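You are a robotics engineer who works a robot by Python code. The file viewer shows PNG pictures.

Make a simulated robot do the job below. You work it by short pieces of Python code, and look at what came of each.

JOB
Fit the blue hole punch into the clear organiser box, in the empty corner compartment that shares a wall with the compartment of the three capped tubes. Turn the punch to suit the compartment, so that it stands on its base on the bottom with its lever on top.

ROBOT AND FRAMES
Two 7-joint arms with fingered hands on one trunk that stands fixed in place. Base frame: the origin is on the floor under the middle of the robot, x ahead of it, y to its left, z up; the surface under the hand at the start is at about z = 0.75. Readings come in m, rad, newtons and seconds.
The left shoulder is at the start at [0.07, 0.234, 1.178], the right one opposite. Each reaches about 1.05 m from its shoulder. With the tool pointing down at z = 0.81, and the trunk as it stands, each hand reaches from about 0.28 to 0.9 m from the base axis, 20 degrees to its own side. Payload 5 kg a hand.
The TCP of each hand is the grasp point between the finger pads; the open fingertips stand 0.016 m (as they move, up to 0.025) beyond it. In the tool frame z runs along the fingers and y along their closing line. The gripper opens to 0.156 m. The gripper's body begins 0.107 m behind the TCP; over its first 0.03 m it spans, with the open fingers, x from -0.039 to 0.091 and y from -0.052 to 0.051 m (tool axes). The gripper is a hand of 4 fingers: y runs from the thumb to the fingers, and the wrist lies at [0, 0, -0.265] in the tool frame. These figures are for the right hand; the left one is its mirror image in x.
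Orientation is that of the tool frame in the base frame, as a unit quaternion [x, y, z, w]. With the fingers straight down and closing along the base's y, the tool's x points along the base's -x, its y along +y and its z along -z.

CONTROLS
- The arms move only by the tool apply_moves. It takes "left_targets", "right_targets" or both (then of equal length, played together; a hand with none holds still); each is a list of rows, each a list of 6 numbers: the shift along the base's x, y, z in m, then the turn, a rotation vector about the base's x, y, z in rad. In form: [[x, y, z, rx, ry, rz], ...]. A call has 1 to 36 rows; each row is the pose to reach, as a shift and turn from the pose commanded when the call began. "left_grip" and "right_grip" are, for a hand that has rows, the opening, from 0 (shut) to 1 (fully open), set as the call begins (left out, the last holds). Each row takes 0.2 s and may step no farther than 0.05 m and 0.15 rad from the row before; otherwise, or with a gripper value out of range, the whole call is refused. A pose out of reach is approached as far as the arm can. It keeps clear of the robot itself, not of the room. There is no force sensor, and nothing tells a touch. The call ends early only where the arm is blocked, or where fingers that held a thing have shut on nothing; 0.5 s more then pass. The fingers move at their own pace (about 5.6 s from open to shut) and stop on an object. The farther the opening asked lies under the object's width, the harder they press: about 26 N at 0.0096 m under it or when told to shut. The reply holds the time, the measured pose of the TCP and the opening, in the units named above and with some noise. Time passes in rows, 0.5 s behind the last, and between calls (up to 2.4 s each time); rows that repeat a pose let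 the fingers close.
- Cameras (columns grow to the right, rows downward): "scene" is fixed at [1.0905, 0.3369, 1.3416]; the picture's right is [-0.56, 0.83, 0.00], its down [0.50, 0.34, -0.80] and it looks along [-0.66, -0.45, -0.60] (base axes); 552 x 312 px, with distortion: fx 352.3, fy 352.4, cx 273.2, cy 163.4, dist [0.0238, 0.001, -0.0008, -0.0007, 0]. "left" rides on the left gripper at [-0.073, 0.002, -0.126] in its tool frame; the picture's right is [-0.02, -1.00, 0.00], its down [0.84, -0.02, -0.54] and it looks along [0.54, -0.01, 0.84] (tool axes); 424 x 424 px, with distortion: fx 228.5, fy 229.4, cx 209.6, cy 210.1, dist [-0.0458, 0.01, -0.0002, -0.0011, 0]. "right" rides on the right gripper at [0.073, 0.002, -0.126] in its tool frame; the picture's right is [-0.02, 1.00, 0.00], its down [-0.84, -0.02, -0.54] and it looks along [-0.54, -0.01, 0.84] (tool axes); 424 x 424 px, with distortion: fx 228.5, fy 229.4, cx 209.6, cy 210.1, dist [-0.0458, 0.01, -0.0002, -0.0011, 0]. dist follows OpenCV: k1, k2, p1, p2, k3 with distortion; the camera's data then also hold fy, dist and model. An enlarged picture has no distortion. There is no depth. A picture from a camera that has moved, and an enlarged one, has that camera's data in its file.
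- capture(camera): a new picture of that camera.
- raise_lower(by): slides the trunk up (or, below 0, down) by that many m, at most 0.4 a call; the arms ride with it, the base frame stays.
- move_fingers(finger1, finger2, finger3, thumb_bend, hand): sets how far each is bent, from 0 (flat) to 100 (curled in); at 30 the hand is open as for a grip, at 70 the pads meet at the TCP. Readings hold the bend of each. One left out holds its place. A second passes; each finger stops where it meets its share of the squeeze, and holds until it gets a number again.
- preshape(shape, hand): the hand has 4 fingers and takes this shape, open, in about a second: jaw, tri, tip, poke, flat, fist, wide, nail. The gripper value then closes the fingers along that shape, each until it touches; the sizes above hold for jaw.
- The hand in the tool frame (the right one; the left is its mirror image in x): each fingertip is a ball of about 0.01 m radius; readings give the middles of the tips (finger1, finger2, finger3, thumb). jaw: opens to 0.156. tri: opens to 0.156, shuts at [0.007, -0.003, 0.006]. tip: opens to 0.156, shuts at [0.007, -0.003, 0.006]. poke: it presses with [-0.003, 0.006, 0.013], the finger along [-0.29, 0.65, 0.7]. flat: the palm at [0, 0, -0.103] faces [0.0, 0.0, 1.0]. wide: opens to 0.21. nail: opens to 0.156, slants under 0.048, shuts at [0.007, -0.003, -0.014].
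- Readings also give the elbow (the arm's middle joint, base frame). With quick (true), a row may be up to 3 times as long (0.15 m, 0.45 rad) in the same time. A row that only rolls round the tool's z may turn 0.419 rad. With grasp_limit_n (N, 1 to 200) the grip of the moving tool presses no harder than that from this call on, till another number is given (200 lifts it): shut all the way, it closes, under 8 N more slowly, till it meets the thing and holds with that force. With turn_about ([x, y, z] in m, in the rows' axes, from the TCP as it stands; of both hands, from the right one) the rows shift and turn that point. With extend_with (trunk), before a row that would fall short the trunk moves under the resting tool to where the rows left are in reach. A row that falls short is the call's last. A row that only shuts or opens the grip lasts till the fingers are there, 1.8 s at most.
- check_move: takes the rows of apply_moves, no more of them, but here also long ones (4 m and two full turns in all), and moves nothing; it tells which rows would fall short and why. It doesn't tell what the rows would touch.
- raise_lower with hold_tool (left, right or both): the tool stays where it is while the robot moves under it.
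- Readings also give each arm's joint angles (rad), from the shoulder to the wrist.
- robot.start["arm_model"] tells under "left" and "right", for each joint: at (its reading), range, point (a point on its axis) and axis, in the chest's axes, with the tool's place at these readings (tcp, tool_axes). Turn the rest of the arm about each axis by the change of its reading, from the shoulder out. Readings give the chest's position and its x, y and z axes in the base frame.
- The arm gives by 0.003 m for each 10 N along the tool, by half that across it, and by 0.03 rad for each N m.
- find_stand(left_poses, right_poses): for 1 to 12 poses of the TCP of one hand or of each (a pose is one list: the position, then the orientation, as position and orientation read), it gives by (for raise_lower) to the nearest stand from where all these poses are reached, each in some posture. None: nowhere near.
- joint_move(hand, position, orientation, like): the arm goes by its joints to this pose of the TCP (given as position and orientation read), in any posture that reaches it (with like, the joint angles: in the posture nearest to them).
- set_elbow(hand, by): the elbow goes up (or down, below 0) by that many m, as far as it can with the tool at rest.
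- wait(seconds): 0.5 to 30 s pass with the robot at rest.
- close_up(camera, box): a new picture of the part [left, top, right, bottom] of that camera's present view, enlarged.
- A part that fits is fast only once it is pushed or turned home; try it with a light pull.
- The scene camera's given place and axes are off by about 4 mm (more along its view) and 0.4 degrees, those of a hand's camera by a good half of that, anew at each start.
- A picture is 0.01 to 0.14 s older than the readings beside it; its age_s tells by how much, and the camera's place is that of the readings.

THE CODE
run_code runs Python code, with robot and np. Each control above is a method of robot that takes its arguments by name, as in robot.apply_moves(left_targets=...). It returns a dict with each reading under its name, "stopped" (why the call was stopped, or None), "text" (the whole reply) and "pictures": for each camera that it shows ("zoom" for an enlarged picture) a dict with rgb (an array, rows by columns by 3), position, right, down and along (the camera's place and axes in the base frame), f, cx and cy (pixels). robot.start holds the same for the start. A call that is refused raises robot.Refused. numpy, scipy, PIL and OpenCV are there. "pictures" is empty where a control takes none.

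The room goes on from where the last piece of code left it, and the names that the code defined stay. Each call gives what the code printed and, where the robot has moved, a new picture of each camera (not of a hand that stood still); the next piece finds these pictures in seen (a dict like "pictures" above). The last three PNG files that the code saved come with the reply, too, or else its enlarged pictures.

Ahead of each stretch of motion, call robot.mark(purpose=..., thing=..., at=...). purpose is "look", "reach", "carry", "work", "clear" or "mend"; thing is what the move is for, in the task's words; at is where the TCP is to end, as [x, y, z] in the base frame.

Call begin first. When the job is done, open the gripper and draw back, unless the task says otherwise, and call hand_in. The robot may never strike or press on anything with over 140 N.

Request:
begin()

```text
The code runs in /workdir/runs/start0.
time: 0.0
left_position: [0.7462, 0.1693, 1.0077]
left_orientation: [0.001, 1.0, 0.0, 0.0]
left_grip_width: 0.156
left_shape: jaw
left_bend: [30.0, 30.0, 30.0, 30.0]
left_fingertips: [[-0.0222, 0.0881, 0.0061], [0.0217, 0.0881, 0.0064], [0.0213, -0.0886, 0.0067], [-0.0219, -0.0879, 0.0062]]
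left_joint angles: [1.286, 0.435, -0.913, 1.347, 1.164, -2.011, 2.306]
left_elbow: [0.395, 0.3582, 1.1079]
right_position: [0.6742, -0.3, 0.9924]
right_orientation: [0.0, 1.0, 0.0, 0.0]
right_grip_width: 0.1559
right_shape: jaw
right_bend: [30.0, 30.0, 30.0, 30.0]
right_fingertips: [[0.0218, 0.0865, 0.0061], [-0.022, 0.0866, 0.0068], [-0.0222, -0.0869, 0.0064], [0.0222, -0.087, 0.0055]]
right_joint angles: [1.216, 0.831, -0.841, 1.354, -1.923, 1.953, 1.937]
right_elbow: [0.3157, -0.4753, 1.1104]
trunk travel left (down, up): [-0.563, 0.377]
chest position: [0.0008, 0.0001, 1.1772]
chest axes: [[1.0, -0.0002, -0.0002], [0.0002, 1.0, 0.0001], [0.0002, -0.0001, 1.0]]
at 0 s; pictures: scene, right, left
```

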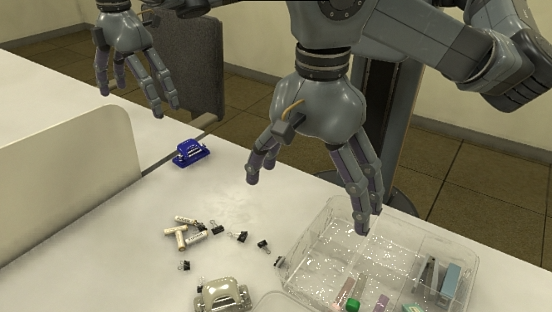

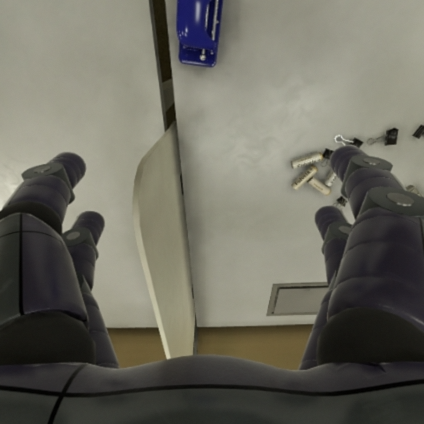

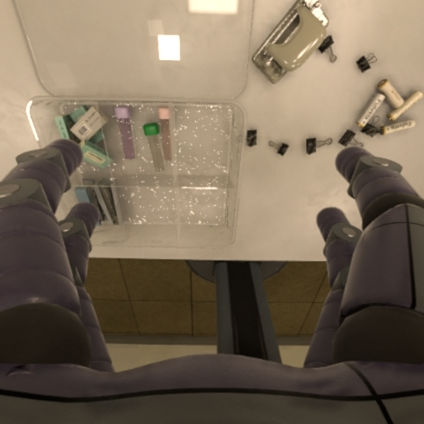

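```python
from PIL import Image
import cv2
print(robot.start.keys())
for k,v in robot.start['pictures'].items():
    print(k,{a:b for a,b in v.items() if a!='rgb'})
print(robot.start['arm_model'])
Z={}
def zoom(name,cam,box):
    r=robot.close_up(camera=cam,box=box)
    p=r['pictures']['zoom']; Z[name]=p
    Image.fromarray(p['rgb']).save(name+'.png')
    print(name,p['rgb'].shape,{a:b for a,b in p.items() if a!='rgb'})
    return p
zoom('s_punch','scene',[160,125,220,180])
zoom('s_box','scene',[270,180,490,312])
zoom('l_box','left',[20,70,260,270])
```

```text
dict_keys(['stopped', 'text', 'time', 'left_position', 'left_orientation', 'left_grip_width', 'left_shape', 'left_bend', 'left_fingertips', 'left_joint angles', 'left_elbow', 'right_position', 'right_orientation', 'right_grip_width', 'right_shape', 'right_bend', 'right_fingertips', 'right_joint angles', 'right_elbow', 'trunk travel left (down, up)', 'chest position', 'chest axes', 'pictures', 'arm_model'])
scene {'position': array([1.0905, 0.3369, 1.3416]), 'right': array([-0.5632,  0.8263,  0.    ]), 'down': array([ 0.4995,  0.3404, -0.7967]), 'along': array([-0.6583, -0.4487, -0.6044]), 'f': 352.3, 'cx': 273.2, 'cy': 163.4, 'fy': 352.4, 'dist': array([ 0.0238,  0.001 , -0.0008, -0.0007,  0.    ]), 'model': 'radial', 'age_s': 0.058}
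right {'position': array([ 0.6   , -0.2979,  1.1185]), 'right': array([2.430e-02, 9.997e-01, 3.000e-04]), 'down': array([ 0.8386, -0.0206,  0.5443]), 'along': array([ 0.5441, -0.0129, -0.8389]), 'f': 228.5, 'cx': 209.6, 'cy': 210.1, 'fy': 229.4, 'dist': array([-0.0458,  0.01  , -0.0002, -0.0011,  0.    ]), 'model': 'radial', 'age_s': 0.023}
left {'position': array([0.82  , 0.1717, 1.1347]), 'right': array([ 2.390e-02, -9.997e-01,  9.000e-04]), 'down': array([-0.8383, -0.0195,  0.5449]), 'along': array([-0.5447, -0.0137, -0.8385]), 'f': 228.5, 'cx': 209.6, 'cy': 210.1, 'fy': 229.4, 'dist': array([-0.0458,  0.01  , -0.0002, -0.0011,  0.    ]), 'model': 'radial', 'age_s': 0.025}
{'left': {'at': [1.28718, 0.43389, -0.91246, 1.34652, 1.16448, -2.0101, 2.30488], 'range': [[-1.15192, 2.96706], [-0.40143, 2.56563], [-2.56563, 2.56563], [0.03491, 2.51327], [-2.86234, 2.86234], [-2.00713, 2.00713], [-3.00197, 3.00197]], 'point': [[0.0698, 0.1571, 0.0001], [0.0698, 0.2337, 0.0001], [0.1616, 0.278, -0.0267], [0.392, 0.3579, -0.0729], [0.5071, 0.2946, -0.027], [0.7456, 0.1708, 0.0953], [0.7457, 0.1708, 0.0403]], 'axis': [[0.0, -1.0, 0.0001], [0.2797, 0.0001, 0.9601], [-0.8711, -0.4204, 0.2538], [0.0257, -0.5552, -0.8314], [-0.6718, 0.6062, -0.4256], [-0.6698, -0.7425, -0.0003], [-0.0005, 0.0, 1.0]], 'slides': [False, False, False, False, False, False, False], 'tcp': [0.7458, 0.1707, -0.1693], 'tool_axes': [[-1.0, -0.0001, -0.0005], [-0.0001, 1.0, 0.0], [0.0005, 0.0, -1.0]]}, 'right': {'at': [1.21702, 0.83165, -0.84212, 1.35472, -1.92405, 1.95372, 1.93766], 'range': [[-1.15192, 2.96706], [-0.40143, 2.56563], [-2.56563, 2.56563], [0.03491, 2.51327], [-2.86234, 2.86234], [-2.00713, 2.00713], [-3.00197, 3.00197]], 'point': [[0.0698, -0.1569, 0.0001], [0.0698, -0.2335, 0.0001], [0.1364, -0.3114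, -0.0245], [0.3164, -0.4767, -0.0676], [0.4485, -0.4589, -0.0276], [0.673, -0.3, 0.0797], [0.673, -0.3001, 0.0247]], 'axis': [[0.0, -1.0, 0.0001], [-0.3463, -0.0001, -0.9381], [0.632, -0.739, -0.2333], [-0.2033, -0.4486, 0.8703], [0.8659, 0.3326, 0.3736], [-0.3585, 0.9335, -0.0002], [0.0001, -0.0001, -1.0]], 'slides': [False, False, False, False, False, False, False], 'tcp': [0.6731, -0.3001, -0.1849], 'tool_axes': [[-1.0, 0.0003, -0.0001], [0.0003, 1.0, -0.0001], [0.0001, -0.0001, -1.0]]}}
s_punch (315, 552, 3) {'position': array([1.0905, 0.3369, 1.3416]), 'right': array([-0.5632,  0.8263,  0.    ]), 'down': array([ 0.4995,  0.3404, -0.7967]), 'along': array([-0.6583, -0.4487, -0.6044]), 'f': 2018.2, 'cx': 751.4, 'cy': 219.5, 'age_s': 0.058}
s_box (315, 552, 3) {'position': array([1.0905, 0.3369, 1.3416]), 'right': array([-0.5632,  0.8263,  0.    ]), 'down': array([ 0.4995,  0.3404, -0.7967]), 'along': array([-0.6583, -0.4487, -0.6044]), 'f': 842.7, 'cx': 22.5, 'cy': -39.7, 'age_s': 0.058}
l_box (424, 424, 3) {'position': array([0.82  , 0.1717, 1.1347]), 'right': array([ 2.390e-02, -9.997e-01,  9.000e-04]), 'down': array([-0.8383, -0.0195,  0.5449]), 'along': array([-0.5447, -0.0137, -0.8385]), 'f': 390.5, 'cx': 336.0, 'cy': 283.2, 'age_s': 0.025}
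at 0 s; pictures: s_punch.png, s_box.png, l_box.png
```

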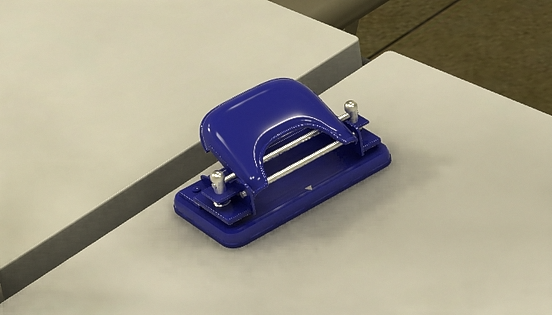

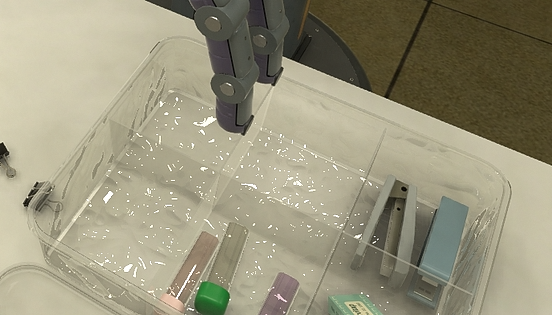

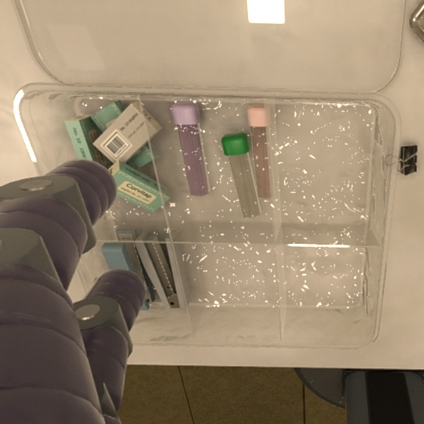

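```python
def zoom(name,cam,box,s=2):
    r=robot.close_up(camera=cam,box=box)
    p=dict(r['pictures']['zoom'])
    im=Image.fromarray(p['rgb']); im=im.resize((im.width*s,im.height*s),Image.LANCZOS)
    p['rgb']=np.array(im); p['f']=p['f']*s; p['cx']=(p['cx']+.5)*s-.5; p['cy']=(p['cy']+.5)*s-.5
    Z[name]=p
    im.save(name+'.png')
    print(name,p['rgb'].shape,{a:b for a,b in p.items() if a!='rgb'})
    return p
zoom('l_comp','left',[155,85,265,195])
zoom('r_punch','right',[160,0,240,80])
zoom('s_comp','scene',[270,215,400,312])
```

```text
l_comp (848, 848, 3) {'position': array([0.82  , 0.1717, 1.1347]), 'right': array([ 2.390e-02, -9.997e-01,  9.000e-04]), 'down': array([-0.8383, -0.0195,  0.5449]), 'along': array([-0.5447, -0.0137, -0.8385]), 'f': 1735.6, 'cx': 420.3, 'cy': 962.3, 'age_s': 0.025}
r_punch (848, 848, 3) {'position': array([ 0.6   , -0.2979,  1.1185]), 'right': array([2.430e-02, 9.997e-01, 3.000e-04]), 'down': array([ 0.8386, -0.0206,  0.5443]), 'along': array([ 0.5441, -0.0129, -0.8389]), 'f': 2277.4, 'cx': 521.1, 'cy': 2158.1, 'age_s': 0.023}
s_comp (630, 1104, 3) {'position': array([1.0905, 0.3369, 1.3416]), 'right': array([-0.5632,  0.8263,  0.    ]), 'down': array([ 0.4995,  0.3404, -0.7967]), 'along': array([-0.6583, -0.4487, -0.6044]), 'f': 2295.2, 'cx': 150.7, 'cy': -335.3, 'age_s': 0.058}
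at 0 s; pictures: l_comp.png, r_punch.png, s_comp.png
```

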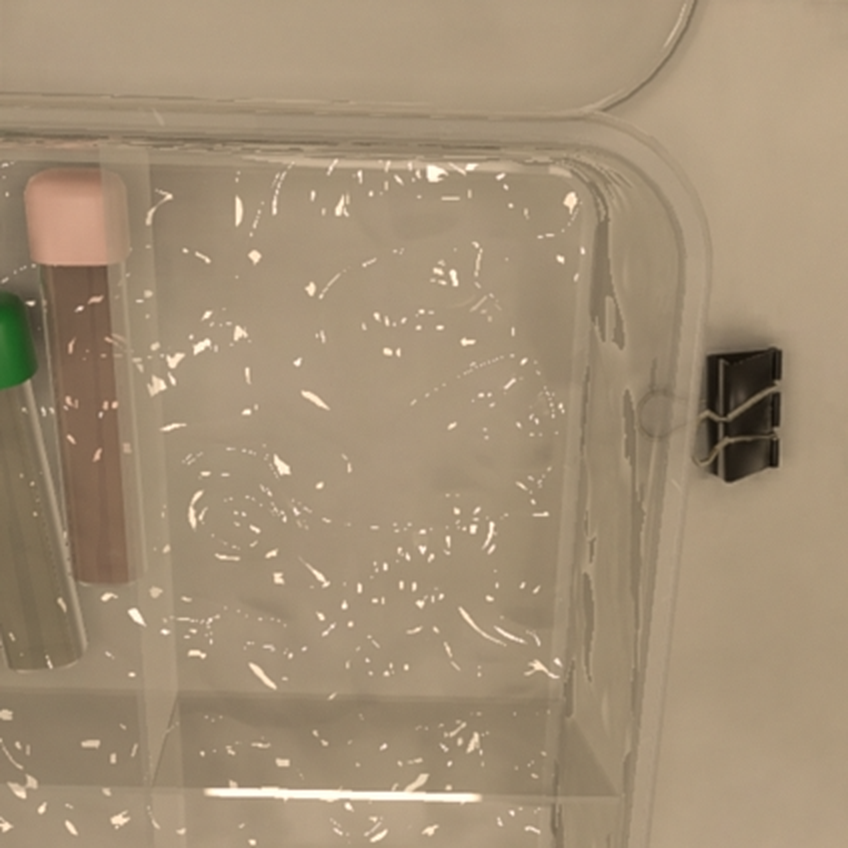

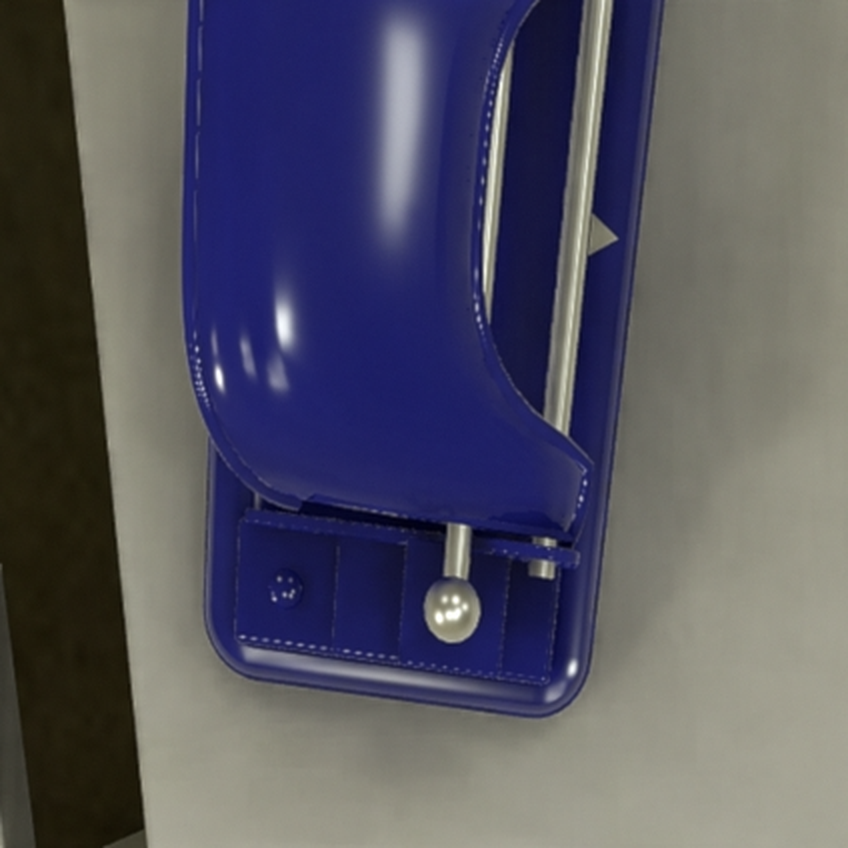

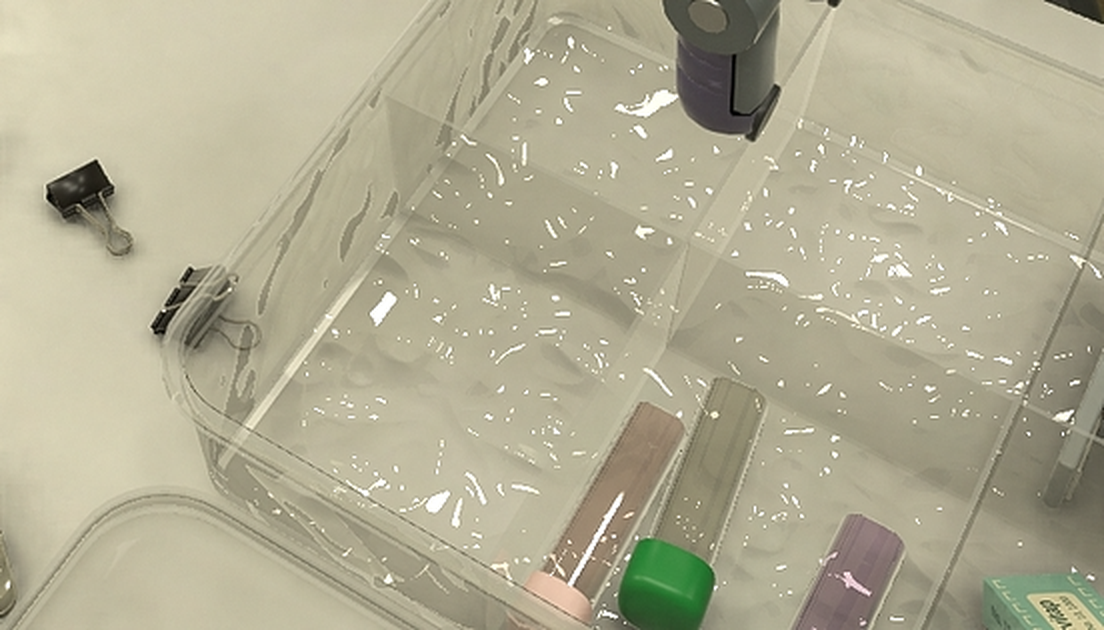

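```python
np.set_printoptions(precision=4,suppress=True)
def ray(p,u,v):
    if 'dist' in p and p['dist'] is not None:
        K=np.array([[p['f'],0,p['cx']],[0,p.get('fy',p['f']),p['cy']],[0,0,1]])
        x,y=cv2.undistortPoints(np.array([[[u,v]]],float),K,np.array(p['dist'])).ravel()
    else:
        x=(u-p['cx'])/p['f']; y=(v-p['cy'])/p['f']
    d=np.array(p['along'])+x*np.array(p['right'])+y*np.array(p['down'])
    return np.array(p['position']),d/np.linalg.norm(d)
def onz(p,u,v,z):
    o,d=ray(p,u,v); return o+d*(z-o[2])/d[2]
def tri(*obs):
    A=np.zeros((3,3));b=np.zeros(3);rs=[]
    for p,u,v in obs:
        o,d=ray(p,u,v); M=np.eye(3)-np.outer(d,d); A+=M;b+=M@o; rs.append((o,M))
    X=np.linalg.solve(A,b)
    return X,[round(float(np.linalg.norm(M@(X-o))),4) for o,M in rs]
def proj(p,X):
    X=np.array(X)-p['position']; c=np.array([X@p['right'],X@p['down'],X@p['along']])
    if 'dist' in p and p['dist'] is not None:
        K=np.array([[p['f'],0,p['cx']],[0,p.get('fy',p['f']),p['cy']],[0,0,1]])
        return cv2.projectPoints(c.reshape(1,3),np.zeros(3),np.zeros(3),K,np.array(p['dist']))[0].ravel()
    return np.array([p['cx']+p['f']*c[0]/c[2],p['cy']+p['f']*c[1]/c[2]])
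L,S,R,SP=Z['l_comp'],Z['s_comp'],Z['r_punch'],Z['s_punch']
print('divider top at outer wall',tri((L,620,797),(S,386,95)))
print('divider cross top',tri((L,148,787),(S,688,243)))
print('divider cross bottom',tri((L,180,692),(S,667,345)))
print('divider bottom at outer wall',tri((L,562,700),(S,400,212)))
print('pink end',tri((L,108,583),(S,662,412)))
print('green cap',tri((Z['l_box'],235,144),(S,668,572)))
print('punch triangle',tri((R,603,236),(SP,309,188)))
print('pin near (x high)',tri((R,452,608),(SP,218,177)))
for n,(u,v) in dict(a=(180,692),b=(562,700),c=(590,175),d=(152,165)).items(): print(n,onz(L,u,v,0.752))
zoom('s_punch2','scene',[165,135,217,170])
zoom('l_all','left',[0,0,424,424])
zoom('s_all','scene',[0,0,552,312])
```

```text
divider top at outer wall (array([0.6517, 0.1254, 0.8103]), [0.0001, 0.0001])
divider cross top (array([0.6507, 0.2247, 0.8086]), [0.0, 0.0])
divider cross bottom (array([0.6494, 0.2242, 0.7586]), [0.0007, 0.0007])
divider bottom at outer wall (array([0.6512, 0.134 , 0.7606]), [0.0003, 0.0003])
pink end (array([0.6823, 0.2359, 0.7739]), [0.0001, 0.0001])
green cap (array([0.7332, 0.2584, 0.7816]), [0.0009, 0.0009])
punch triangle (array([ 0.5558, -0.2873,  0.7594]), [0.001, 0.001])
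pin near (x high) (array([ 0.5931, -0.3066,  0.7803]), [0.0009, 0.0009])
a [0.647  0.2246 0.752 ]
b [0.6471 0.1333 0.752 ]
c [0.7629 0.1355 0.752 ]
d [0.7626 0.2243 0.752 ]
s_punch2 (630, 1104, 3) {'position': array([1.0905, 0.3369, 1.3416]), 'right': array([-0.5632,  0.8263,  0.    ]), 'down': array([ 0.4995,  0.3404, -0.7967]), 'along': array([-0.6583, -0.4487, -0.6044]), 'f': 6342.0, 'cx': 2028.7, 'cy': 510.1, 'age_s': 0.058}
l_all (848, 848, 3) {'position': array([0.82  , 0.1717, 1.1347]), 'right': array([ 0.0239, -0.9997,  0.0009]), 'down': array([-0.8383, -0.0195,  0.5449]), 'along': array([-0.5447, -0.0137, -0.8385]), 'f': 433.4, 'cx': 417.5, 'cy': 420.1, 'age_s': 0.025}
s_all (630, 1104, 3) {'position': array([1.0905, 0.3369, 1.3416]), 'right': array([-0.5632,  0.8263,  0.    ]), 'down': array([ 0.4995,  0.3404, -0.7967]), 'along': array([-0.6583, -0.4487, -0.6044]), 'f': 714.0, 'cx': 546.1, 'cy': 329.3, 'age_s': 0.058}
at 0 s; pictures: s_punch2.png, l_all.png, s_all.png
```

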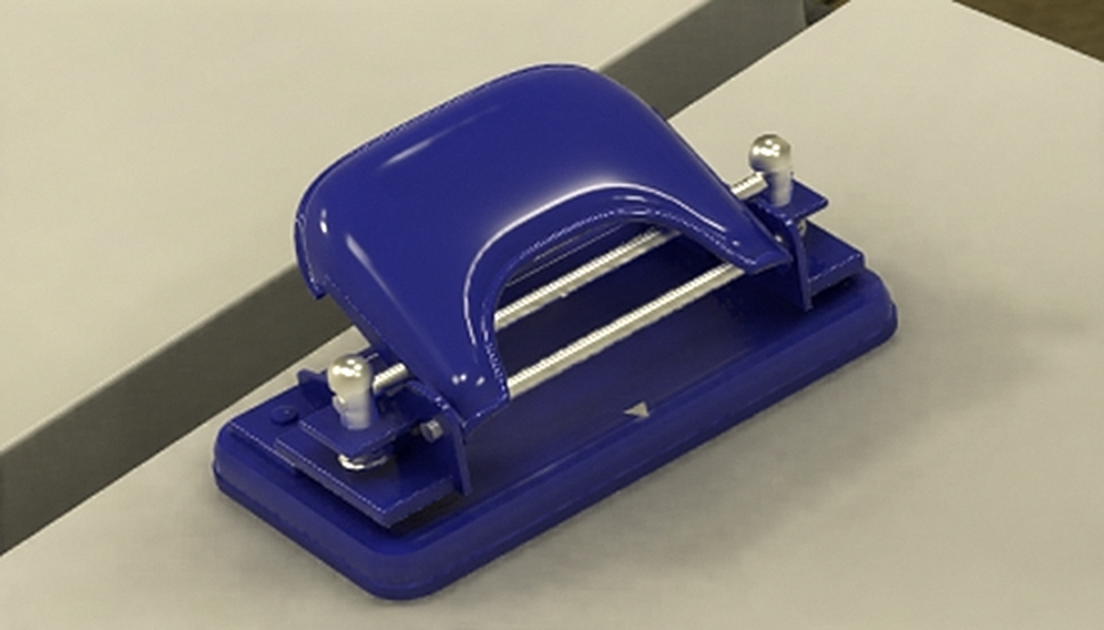

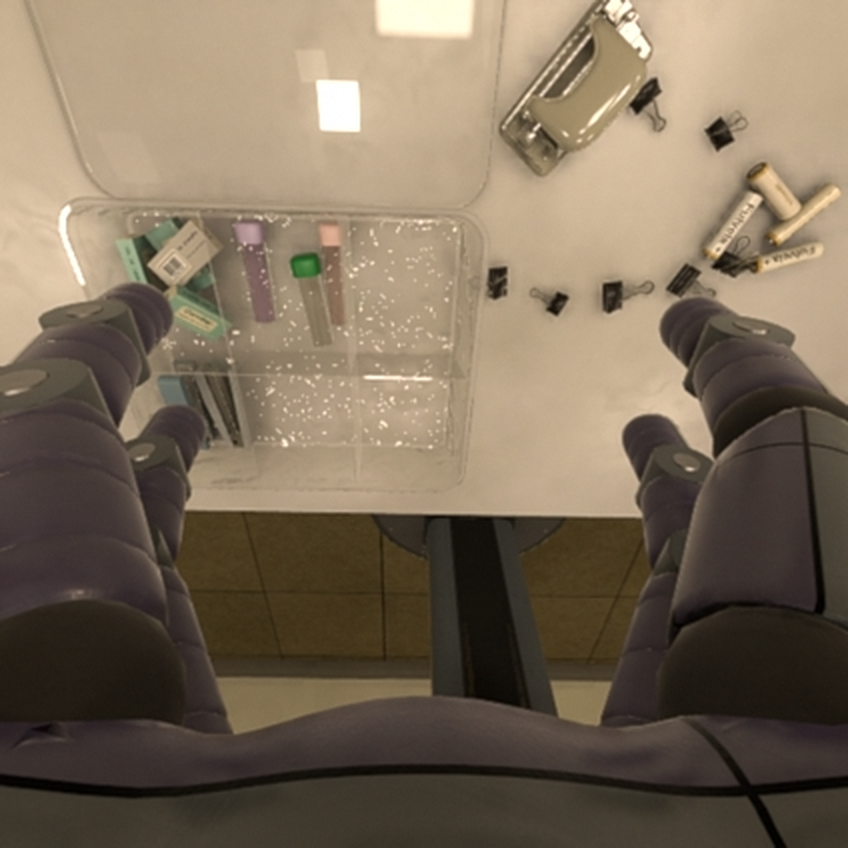

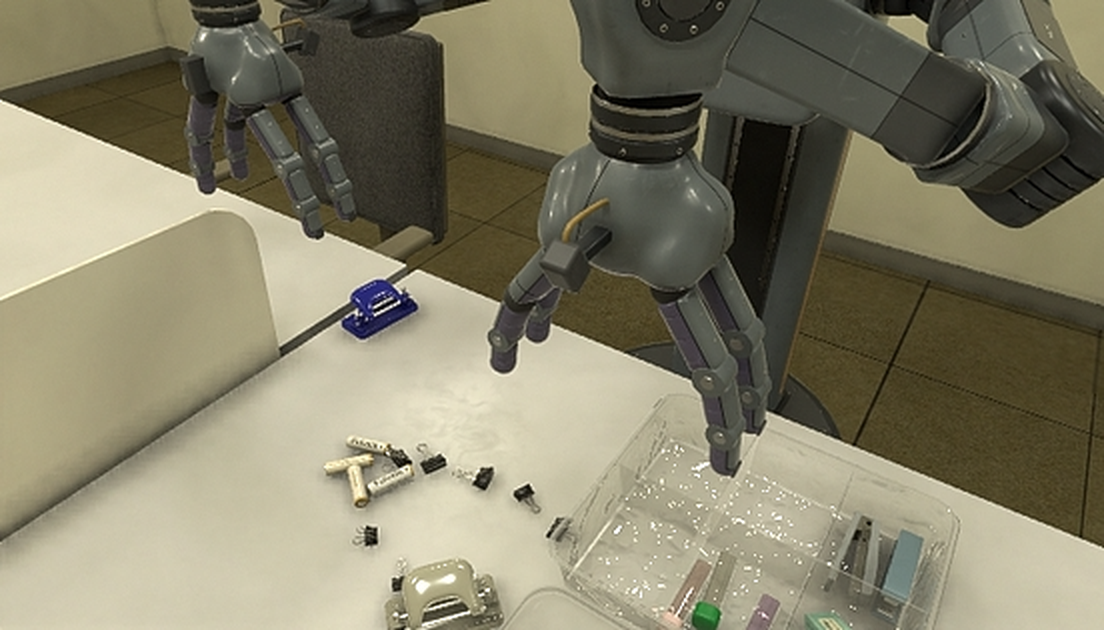

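```python
P2=Z['s_punch2']
print('tri mark',tri((R,617,239),(P2,645,417)))
print('pin ball',tri((R,452,610),(P2,349,375)))
print('rivet',tri((R,285,588),(P2,283,413)))
print('hinge end',tri((R,541,575),(P2,429,431)))
print('lever front corner',tri((R,590,466),(P2,507,402)))
print('lever rear flange corner',tri((R,298,507),(P2,318,298)))
print('plate corner front',tri((R,549,682),(P2,387,514)))
print('plate corner rear',tri((R,237,640),(P2,233,427)))
print('far pin',onz(P2,770,155,0.7803))
for z in (0.750,0.753,0.756):
    print(z)
    for n,(u,v) in dict(rear1=(205,600),rear2=(210,450),end1=(270,686),end2=(520,716),front1=(594,640),front2=(664,0)).items(): print('  R',n,onz(R,u,v,z))
    for n,(u,v) in dict(e1=(222,492),e2=(375,594),f1=(430,594),f2=(885,343),farR=(897,322),l=(214,470)).items(): print('  S',n,onz(P2,u,v,z))
q=[0,1,0,0]
for h in ('left','right'):
    for yaw in (0,90,-90,180):
        from scipy.spatial.transform import Rotation as Rot
        qq=(Rot.from_euler('z',yaw,degrees=True)*Rot.from_quat(q)).as_quat().tolist()
        poses=[[0.553,-0.312,0.775]+qq,[0.553,-0.312,0.9]+qq,[0.706,0.18,0.9]+qq,[0.706,0.18,0.78]+qq]
        r=robot.find_stand(**{h+'_poses':poses})
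        print(h,yaw,r['text'])
```

```text
tri mark (array([ 0.5561, -0.2856,  0.7591]), [0.0011, 0.0011])
pin ball (array([ 0.5934, -0.3067,  0.7808]), [0.0011, 0.0011])
rivet (array([ 0.5901, -0.3286,  0.7626]), [0.0011, 0.0011])
hinge end (array([ 0.5897, -0.2956,  0.7727]), [0.0009, 0.0009])
lever front corner (array([ 0.5791, -0.2894,  0.7743]), [0.001, 0.001])
lever rear flange corner (array([ 0.5826, -0.3247,  0.7815]), [0.0009, 0.0009])
plate corner front (array([ 0.601 , -0.2947,  0.7643]), [0.0009, 0.0009])
plate corner rear (array([ 0.5952, -0.3353,  0.7601]), [0.0007, 0.0007])
far pin [ 0.5145 -0.2966  0.7803]
0.75
  R rear1 [ 0.59   -0.3397  0.75  ]
  R rear2 [ 0.5739 -0.3375  0.75  ]
  R end1 [ 0.5998 -0.3319  0.75  ]
  R end2 [ 0.6041 -0.298   0.75  ]
  R front1 [ 0.5957 -0.2878  0.75  ]
  R front2 [ 0.5323 -0.279   0.75  ]
  S e1 [ 0.5999 -0.3362  0.75  ]
  S e2 [ 0.6048 -0.2977  0.75  ]
  S f1 [ 0.6001 -0.2908  0.75  ]
  S f2 [ 0.5126 -0.2783  0.75  ]
  S farR [ 0.5072 -0.2807  0.75  ]
  S l [ 0.5967 -0.3415  0.75  ]
0.753
  R rear1 [ 0.59   -0.3394  0.753 ]
  R rear2 [ 0.5742 -0.3372  0.753 ]
  R end1 [ 0.5998 -0.3316  0.753 ]
  R end2 [ 0.604 -0.298  0.753]
  R front1 [ 0.5957 -0.2879  0.753 ]
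  R front2 [ 0.5328 -0.2792  0.753 ]
  S e1 [ 0.6024 -0.3328  0.753 ]
  S e2 [ 0.6073 -0.2945  0.753 ]
  S f1 [ 0.6026 -0.2876  0.753 ]
  S f2 [ 0.5155 -0.2752  0.753 ]
  S farR [ 0.5102 -0.2775  0.753 ]
  S l [ 0.5992 -0.338   0.753 ]
0.756
  R rear1 [ 0.5901 -0.3391  0.756 ]
  R rear2 [ 0.5744 -0.3369  0.756 ]
  R end1 [ 0.5998 -0.3313  0.756 ]
  R end2 [ 0.604 -0.298  0.756]
  R front1 [ 0.5957 -0.288   0.756 ]
  R front2 [ 0.5334 -0.2793  0.756 ]
  S e1 [ 0.6049 -0.3294  0.756 ]
  S e2 [ 0.6098 -0.2913  0.756 ]
  S f1 [ 0.6051 -0.2845  0.756 ]
  S f2 [ 0.5185 -0.2721  0.756 ]
  S farR [ 0.5131 -0.2744  0.756 ]
  S l [ 0.6017 -0.3346  0.756 ]
left 0 by: None
left 90 by: None
left -90 by: None
left 180 by: None
right 0 by: None
right 90 by: None
right -90 by: None
right 180 by: None
at 0 s; pictures: scene
```

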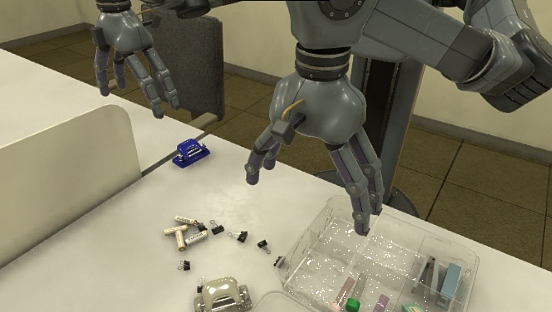

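```python
for h in ('left','right'):
    for P in ([0.553,-0.312,0.775],[0.553,-0.312,0.9],[0.706,0.18,0.9],[0.706,0.18,0.78]):
        r=robot.find_stand(**{h+'_poses':[P+q]})
        print(h,P,r['text'])
r=robot.check_move(right_targets=[[0.706-0.674,0.18+0.3,0.78-0.992,0,0,0]]); print(r['text'])
r=robot.check_move(left_targets=[[0.553-0.746,-0.312-0.17,0.775-1.008,0,0,0]]); print(r['text'])
AM=robot.start['arm_model']
def fk(h,qj,chest=1.1772,full=False):
    m=AM[h]; Rm=np.eye(3); t=np.zeros(3); pts=[]
    for i in range(7):
        a=np.array(m['axis'][i]);a/=np.linalg.norm(a); p=np.array(m['point'][i])
        pts.append(Rm@p+t+[0,0,chest])
        Ri=Rot.from_rotvec(a*(qj[i]-m['at'][i])).as_matrix()
        t=t+Rm@(p-Ri@p); Rm=Rm@Ri
    P=Rm@np.array(m['tcp'])+t+[0,0,chest]; O=Rm@np.array(m['tool_axes']).T
    return (P,O,np.array(pts)) if full else (P,O)
for h in AM:
    pts=np.array(AM[h]['point']); print(h,np.linalg.norm(pts[3]-pts[1]),np.linalg.norm(pts[5]-pts[3]))
    for e in (0.035,0.2,0.4,0.6,0.8):
        qj=list(AM[h]['at']); qj[3]=e; P,O,pp=fk(h,qj,full=True); print(e,np.linalg.norm(pp[5]-pp[1]))
```

```text
left [0.553, -0.312, 0.775] by: -0.2
left [0.553, -0.312, 0.9] by: -0.1
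left [0.706, 0.18, 0.9] by: 0.0
left [0.706, 0.18, 0.78] by: -0.1
right [0.553, -0.312, 0.775] by: 0.0
right [0.553, -0.312, 0.9] by: 0.0
right [0.706, 0.18, 0.9] by: None
right [0.706, 0.18, 0.78] by: None
right hand would fall short: row 1 (row 1: the arm would meet the other arm; short by 0.139 m and 0.0 rad; another posture of the arm reaches the last pose; with extend_with the robot looks for a place from which the rows are in reach)
right fingertips at the last pose, as now bent (base frame): [[0.683, 0.267, 0.775], [0.727, 0.267, 0.775], [0.727, 0.093, 0.775], [0.683, 0.093, 0.775]]
every row is in reach
left fingertips at the last pose, as now bent (base frame): [[0.575, -0.223, 0.769], [0.531, -0.223, 0.769], [0.531, -0.399, 0.769], [0.575, -0.399, 0.769]]
left 0.35294118490196075 0.4339707478621111
0.035 0.7789680449638953
0.2 0.7852678262945915
0.4 0.7858245243385031
0.6 0.7786208636558943
0.8 0.7637313968528843
right 0.3529037970892351 0.4243627457730002
0.035 0.7769464155734522
0.2 0.7738568755939077
0.4 0.7631256141573651
0.6 0.7448452201619177
0.8 0.719204103421792
at 0 s; pictures: scene
```

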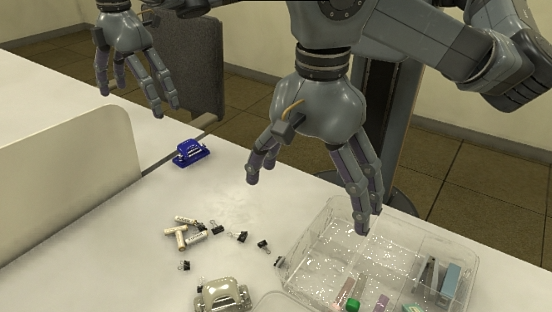

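```python
from scipy.optimize import minimize
R0=Rot.from_quat([0,1,0,0])
def ikmargin(h,P,O,chest,q0=None,n=1):
    m=AM[h]; rg=np.array(m['range']); best=None
    rng=np.random.default_rng(0)
    for k in range(n):
        s=np.array(m['at'] if q0 is None else q0)+(rng.normal(0,.4,7) if k else 0)
        def eq(x):
            p,o=fk(h,x[:7],chest); return np.r_[(p-P)*3,Rot.from_matrix(o@O.T).as_rotvec()]
        res=minimize(lambda x:-x[7],np.r_[s,0],constraints=[dict(type='eq',fun=eq),dict(type='ineq',fun=lambda x:np.r_[x[:7]-rg[:,0]-x[7],rg[:,1]-x[:7]-x[7]])],method='SLSQP',options=dict(maxiter=100))
        if np.abs(eq(res.x)).max()<1e-3 and (best is None or res.x[7]>best[7]): best=res.x
    return best
for ch in (1.177,1.12,1.07,1.02):
    for h,P in (('right',[0.706,0.178,0.785]),('right',[0.706,0.178,0.87]),('left',[0.553,-0.309,0.785]),('left',[0.553,-0.309,0.84])):
        print(ch,h,P,ikmargin(h,np.array(P),R0.as_matrix(),ch,n=2))
SA=Z['s_all']; LA=Z['l_all']; R00=robot.start['pictures']['right']
print('partition foot',onz(SA,280,357,0.75),onz(R00,176,122,0.75))
print('partition top',tri((SA,215,210),(R00,134,200)))
zoom('s_fing','scene',[320,140,410,240])
zoom('l_clips','left',[240,110,340,170])
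zoom('s_clips','scene',[200,215,300,275])
```

```text
1.177 right [0.706, 0.178, 0.785] [ 1.359  -0.3076 -1.4391  0.3154 -1.8196  1.4394  2.197   0.0938]
1.177 right [0.706, 0.178, 0.87] [ 1.5015 -0.2425 -1.5456  0.4453 -1.6374  1.5281  2.2592  0.1589]
1.177 left [0.553, -0.309, 0.785] [ 1.2335 -0.3411 -1.5248  1.0321  1.2168 -1.5432  2.9417  0.0603]
1.177 left [0.553, -0.309, 0.84] [ 1.2322 -0.3423 -1.3907  1.08    1.1493 -1.6694  2.9428  0.0592]
1.12 right [0.706, 0.178, 0.785] [ 1.4557 -0.2548 -1.5256  0.4201 -1.6839  1.4994  2.2473  0.1466]
1.12 right [0.706, 0.178, 0.87] [ 1.5946 -0.2366 -1.5793  0.4574 -1.5478  1.5853  2.265   0.1649]
1.12 left [0.553, -0.309, 0.785] [ 1.2333 -0.3425 -1.3871  1.0813  1.1487 -1.6731  2.943   0.0589]
1.12 left [0.553, -0.309, 0.84] [ 1.2851 -0.3519 -1.3089  1.1045  1.1626 -1.7588  2.9524  0.0495]
1.07 right [0.706, 0.178, 0.785] [ 1.5374 -0.2373 -1.5591  0.4559 -1.6025  1.5503  2.2642  0.1641]
1.07 right [0.706, 0.178, 0.87] [ 1.6763 -0.2515 -1.6117  0.4267 -1.4672  1.636   2.2504  0.1499]
1.07 left [0.553, -0.309, 0.785] [ 1.2789 -0.3509 -1.3148  1.1034  1.1592 -1.7521  2.9514  0.0505]
1.07 left [0.553, -0.309, 0.84] [ 1.3619 -0.3623 -1.2626  1.1042  1.2151 -1.8137  2.9628  0.0392]
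1.02 right [0.706, 0.178, 0.785] [ 1.6191 -0.239  -1.5882  0.4524 -1.5242  1.6004  2.2626  0.1625]
1.02 right [0.706, 0.178, 0.87] [ 1.7596 -0.291  -1.6702  0.3476 -1.3646  1.6886  2.2126  0.1104]
1.02 left [0.553, -0.309, 0.785] [ 1.353  -0.3613 -1.2662  1.1051  1.2083 -1.8092  2.9618  0.0402]
1.02 left [0.553, -0.309, 0.84] [ 1.4686 -0.3707 -1.2413  1.0822  1.3068 -1.8449  2.9713  0.0307]
partition foot [ 0.691  -0.3554  0.75  ] [ 0.6759 -0.3516  0.75  ]
partition top (array([ 0.7005, -0.3692,  0.959 ]), [0.0093, 0.0093])
s_fing (630, 1104, 3) {'position': array([1.0905, 0.3369, 1.3416]), 'right': array([-0.5632,  0.8263,  0.    ]), 'down': array([ 0.4995,  0.3404, -0.7967]), 'along': array([-0.6583, -0.4487, -0.6044]), 'f': 2219.0, 'cx': -24.9, 'cy': 147.5, 'age_s': 0.058}
l_clips (848, 848, 3) {'position': array([0.82  , 0.1717, 1.1347]), 'right': array([ 0.0239, -0.9997,  0.0009]), 'down': array([-0.8383, -0.0195,  0.5449]), 'along': array([-0.5447, -0.0137, -0.8385]), 'f': 1879.2, 'cx': -250.5, 'cy': 1008.7, 'age_s': 0.025}
s_clips (630, 1104, 3) {'position': array([1.0905, 0.3369, 1.3416]), 'right': array([-0.5632,  0.8263,  0.    ]), 'down': array([ 0.4995,  0.3404, -0.7967]), 'along': array([-0.6583, -0.4487, -0.6044]), 'f': 3701.6, 'cx': 795.1, 'cy': -540.7, 'age_s': 0.058}
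at 0 s; pictures: s_fing.png, l_clips.png, s_clips.png
```

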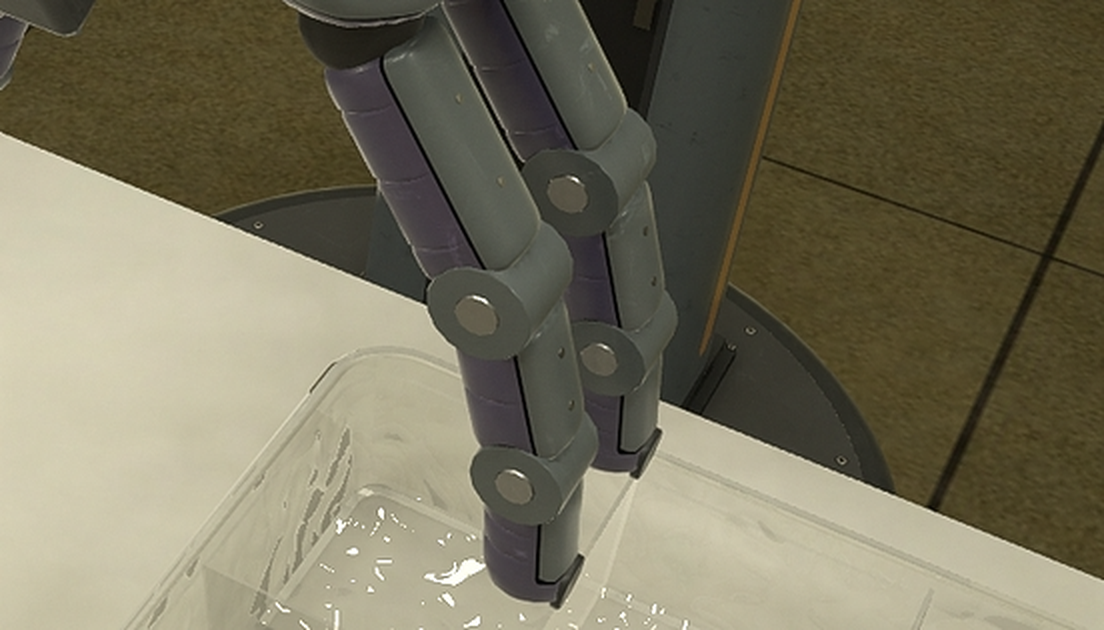

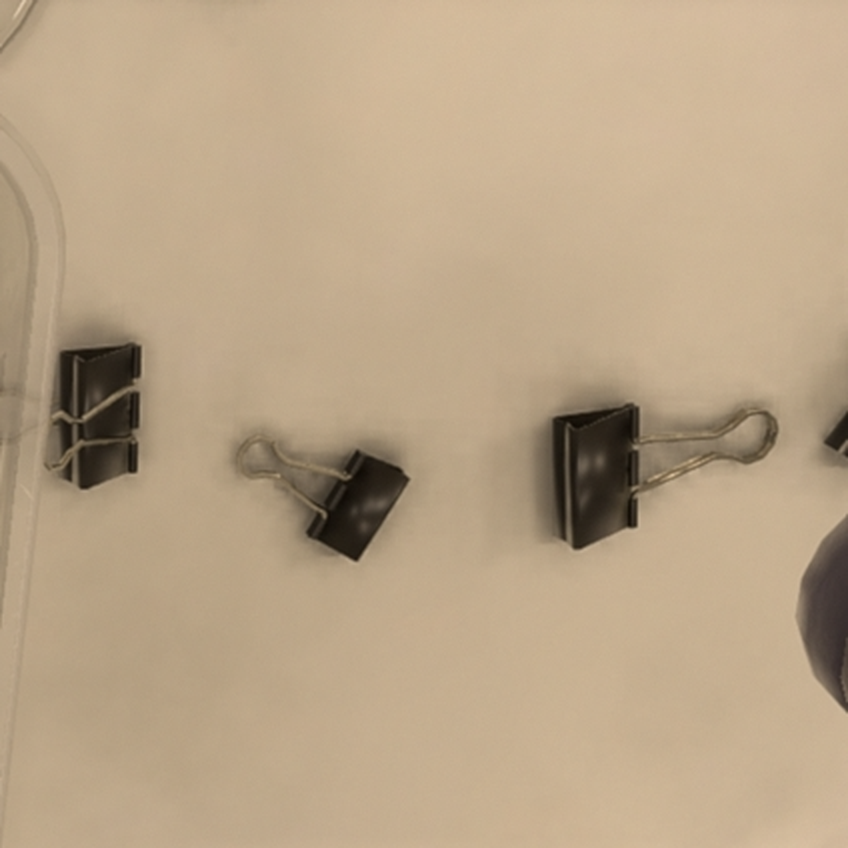

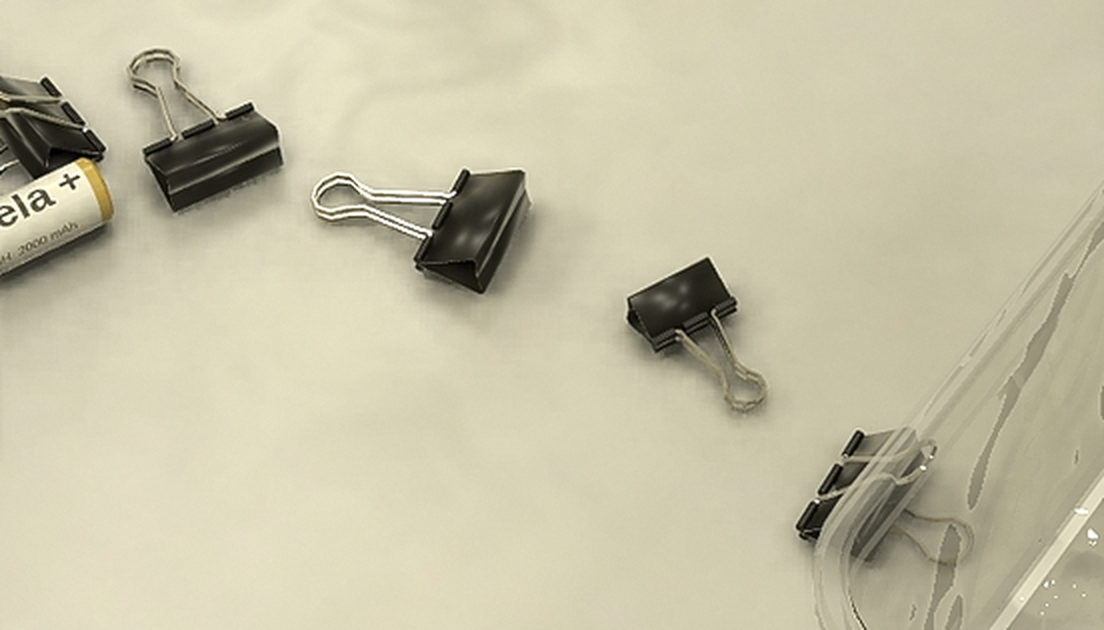

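```python
def onx(p,u,v,x):
    o,d=ray(p,u,v); return o+d*(x-o[0])/d[0]
SF=Z['s_fing']; T=np.array([0.746,0.170,1.008])
for n,(u,v,x) in dict(pip=(476,315,0.036),dip=(513,486,0.034),pip2=(567,193,-0.008),dip2=(597,358,-0.010),nail=(557,607,0.030),nail2=(643,478,-0.014),nailtop=(552,585,0.030)).items():
    print(n,onx(SF,u,v,T[0]+x)-T)
LC,SC=Z['l_clips'],Z['s_clips']
print('loop1',tri((LC,752,436),(SC,337,198)))
print('loop2',tri((LC,257,458),(SC,744,390)))
print('clip corner',tri((LC,554,416),(SC,483,293)))
print('loop3',tri((L,664,412),(SC,945,540)))
# rectified views
def rect(p,z,x0,x1,y0,y1,res=0.0002):
    xs=np.arange(x1,x0,-res); ys=np.arange(y1,y0,-res)
    X,Y=np.meshgrid(xs,ys,indexing='ij'); P=np.stack([X,Y,np.full_like(X,z)],-1)-p['position']
    a=P@p['along']; u=p['cx']+p['f']*(P@p['right'])/a; v=p['cy']+p['f']*(P@p['down'])/a
    return cv2.remap(p['rgb'],u.astype('f4'),v.astype('f4'),cv2.INTER_LINEAR)
def enh(im):
    g=cv2.cvtColor(im,cv2.COLOR_RGB2GRAY); return cv2.cvtColor(cv2.createCLAHE(6,(6,6)).apply(g),cv2.COLOR_GRAY2RGB)
def draw(p,polys,name,e=True):
    im=enh(p['rgb']) if e else p['rgb'].copy()
    cols=[(255,0,0),(0,200,0),(0,80,255),(255,160,0),(255,0,255),(0,220,220)]
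    for i,pl in enumerate(polys):
        pts=np.array([proj(p,x) for x in pl])
        cv2.polylines(im,[(pts*16).astype(np.int32)],True,cols[i%6],1,cv2.LINE_AA,4)
    Image.fromarray(im).save(name+'.png')
def rc(x0,x1,y0,y1,z): return [[x0,y0,z],[x1,y0,z],[x1,y1,z],[x0,y1,z]]
polys=[rc(0.650,0.763,0.135,0.224,0.757),rc(0.651,0.772,0.1255,0.2245,0.809)]
draw(L,polys,'a'); draw(S,polys,'b')
```

```text
pip [0.036  0.0693 0.0594]
dip [0.034  0.082  0.0199]
pip2 [-0.008   0.0692  0.0595]
dip2 [-0.01    0.0817  0.02  ]
nail [ 0.03    0.0946 -0.0108]
nail2 [-0.014   0.0959 -0.0105]
nailtop [ 0.03    0.0926 -0.0055]
loop1 (array([ 0.716 , -0.0325,  0.7569]), [0.0005, 0.0005])
loop2 (array([0.7101, 0.0664, 0.7589]), [0.0007, 0.0007])
clip corner (array([0.7194, 0.0087, 0.758 ]), [0.0006, 0.0006])
loop3 (array([0.7173, 0.1166, 0.7581]), [0.0, 0.0])
at 0 s; pictures: a.png, b.png
```

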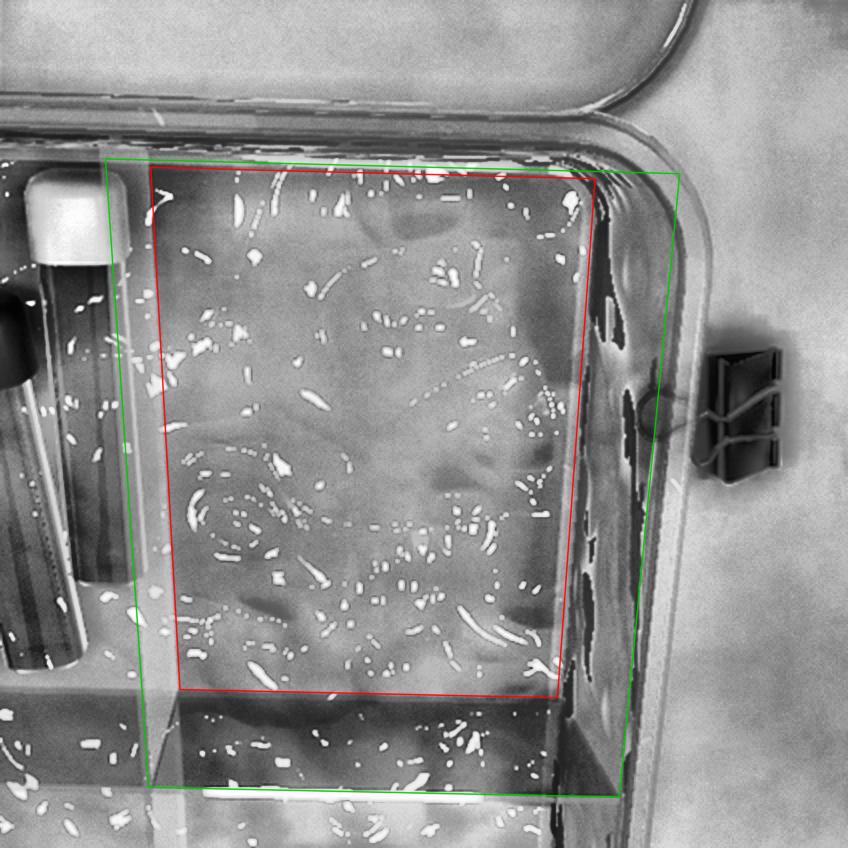

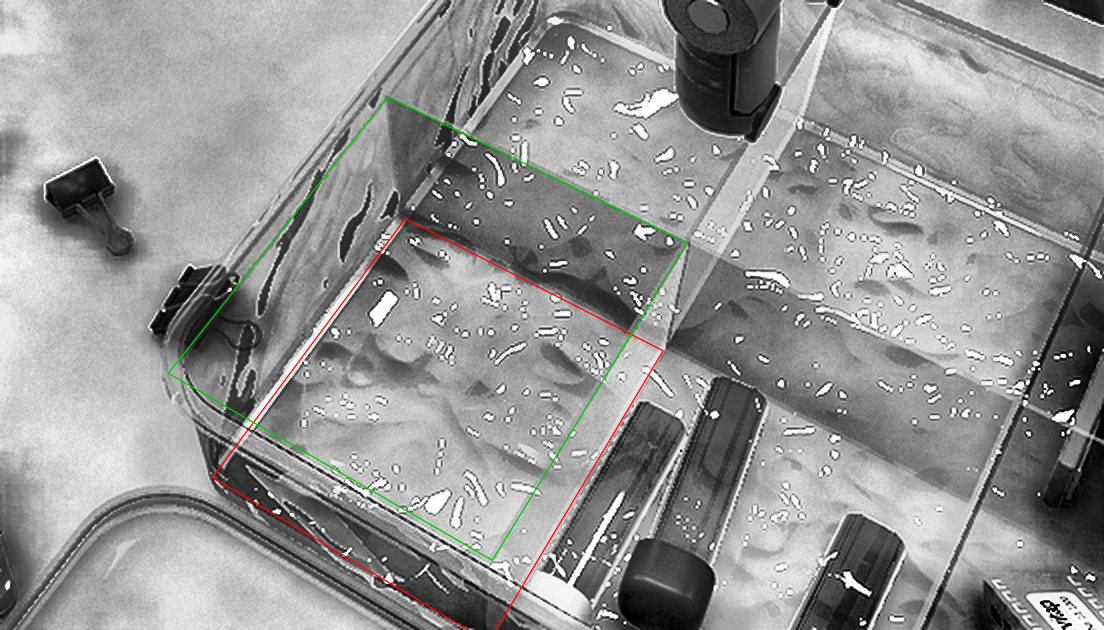

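```python
def ony(p,u,v,y):
    o,d=ray(p,u,v); return o+d*(y-o[1])/d[1]
for uv in ((100,258),(215,210),(250,235),(280,357)): print(uv,ony(SA,*uv,-0.357))
zoom('r_clips','right',[320,90,424,194])
zoom('r_all','right',[0,0,424,424])
zoom('s_rfing','scene',[85,40,190,125])
```

```text
(100, 258) [ 0.843 -0.357  0.977]
(215, 210) [ 0.7153 -0.357   0.9736]
(250, 235) [ 0.6834 -0.357   0.9274]
(280, 357) [ 0.6901 -0.357   0.7486]
r_clips (848, 848, 3) {'position': array([ 0.6   , -0.2979,  1.1185]), 'right': array([0.0243, 0.9997, 0.0003]), 'down': array([ 0.8386, -0.0206,  0.5443]), 'along': array([ 0.5441, -0.0129, -0.8389]), 'f': 1716.8, 'cx': -839.1, 'cy': 954.9, 'age_s': 0.023}
r_all (848, 848, 3) {'position': array([ 0.6   , -0.2979,  1.1185]), 'right': array([0.0243, 0.9997, 0.0003]), 'down': array([ 0.8386, -0.0206,  0.5443]), 'along': array([ 0.5441, -0.0129, -0.8389]), 'f': 433.4, 'cx': 417.5, 'cy': 420.1, 'age_s': 0.023}
s_rfing (630, 1104, 3) {'position': array([1.0905, 0.3369, 1.3416]), 'right': array([-0.5632,  0.8263,  0.    ]), 'down': array([ 0.4995,  0.3404, -0.7967]), 'along': array([-0.6583, -0.4487, -0.6044]), 'f': 2616.0, 'cx': 1552.5, 'cy': 911.5, 'age_s': 0.058}
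at 0 s; pictures: r_clips.png, r_all.png, s_rfing.png
```

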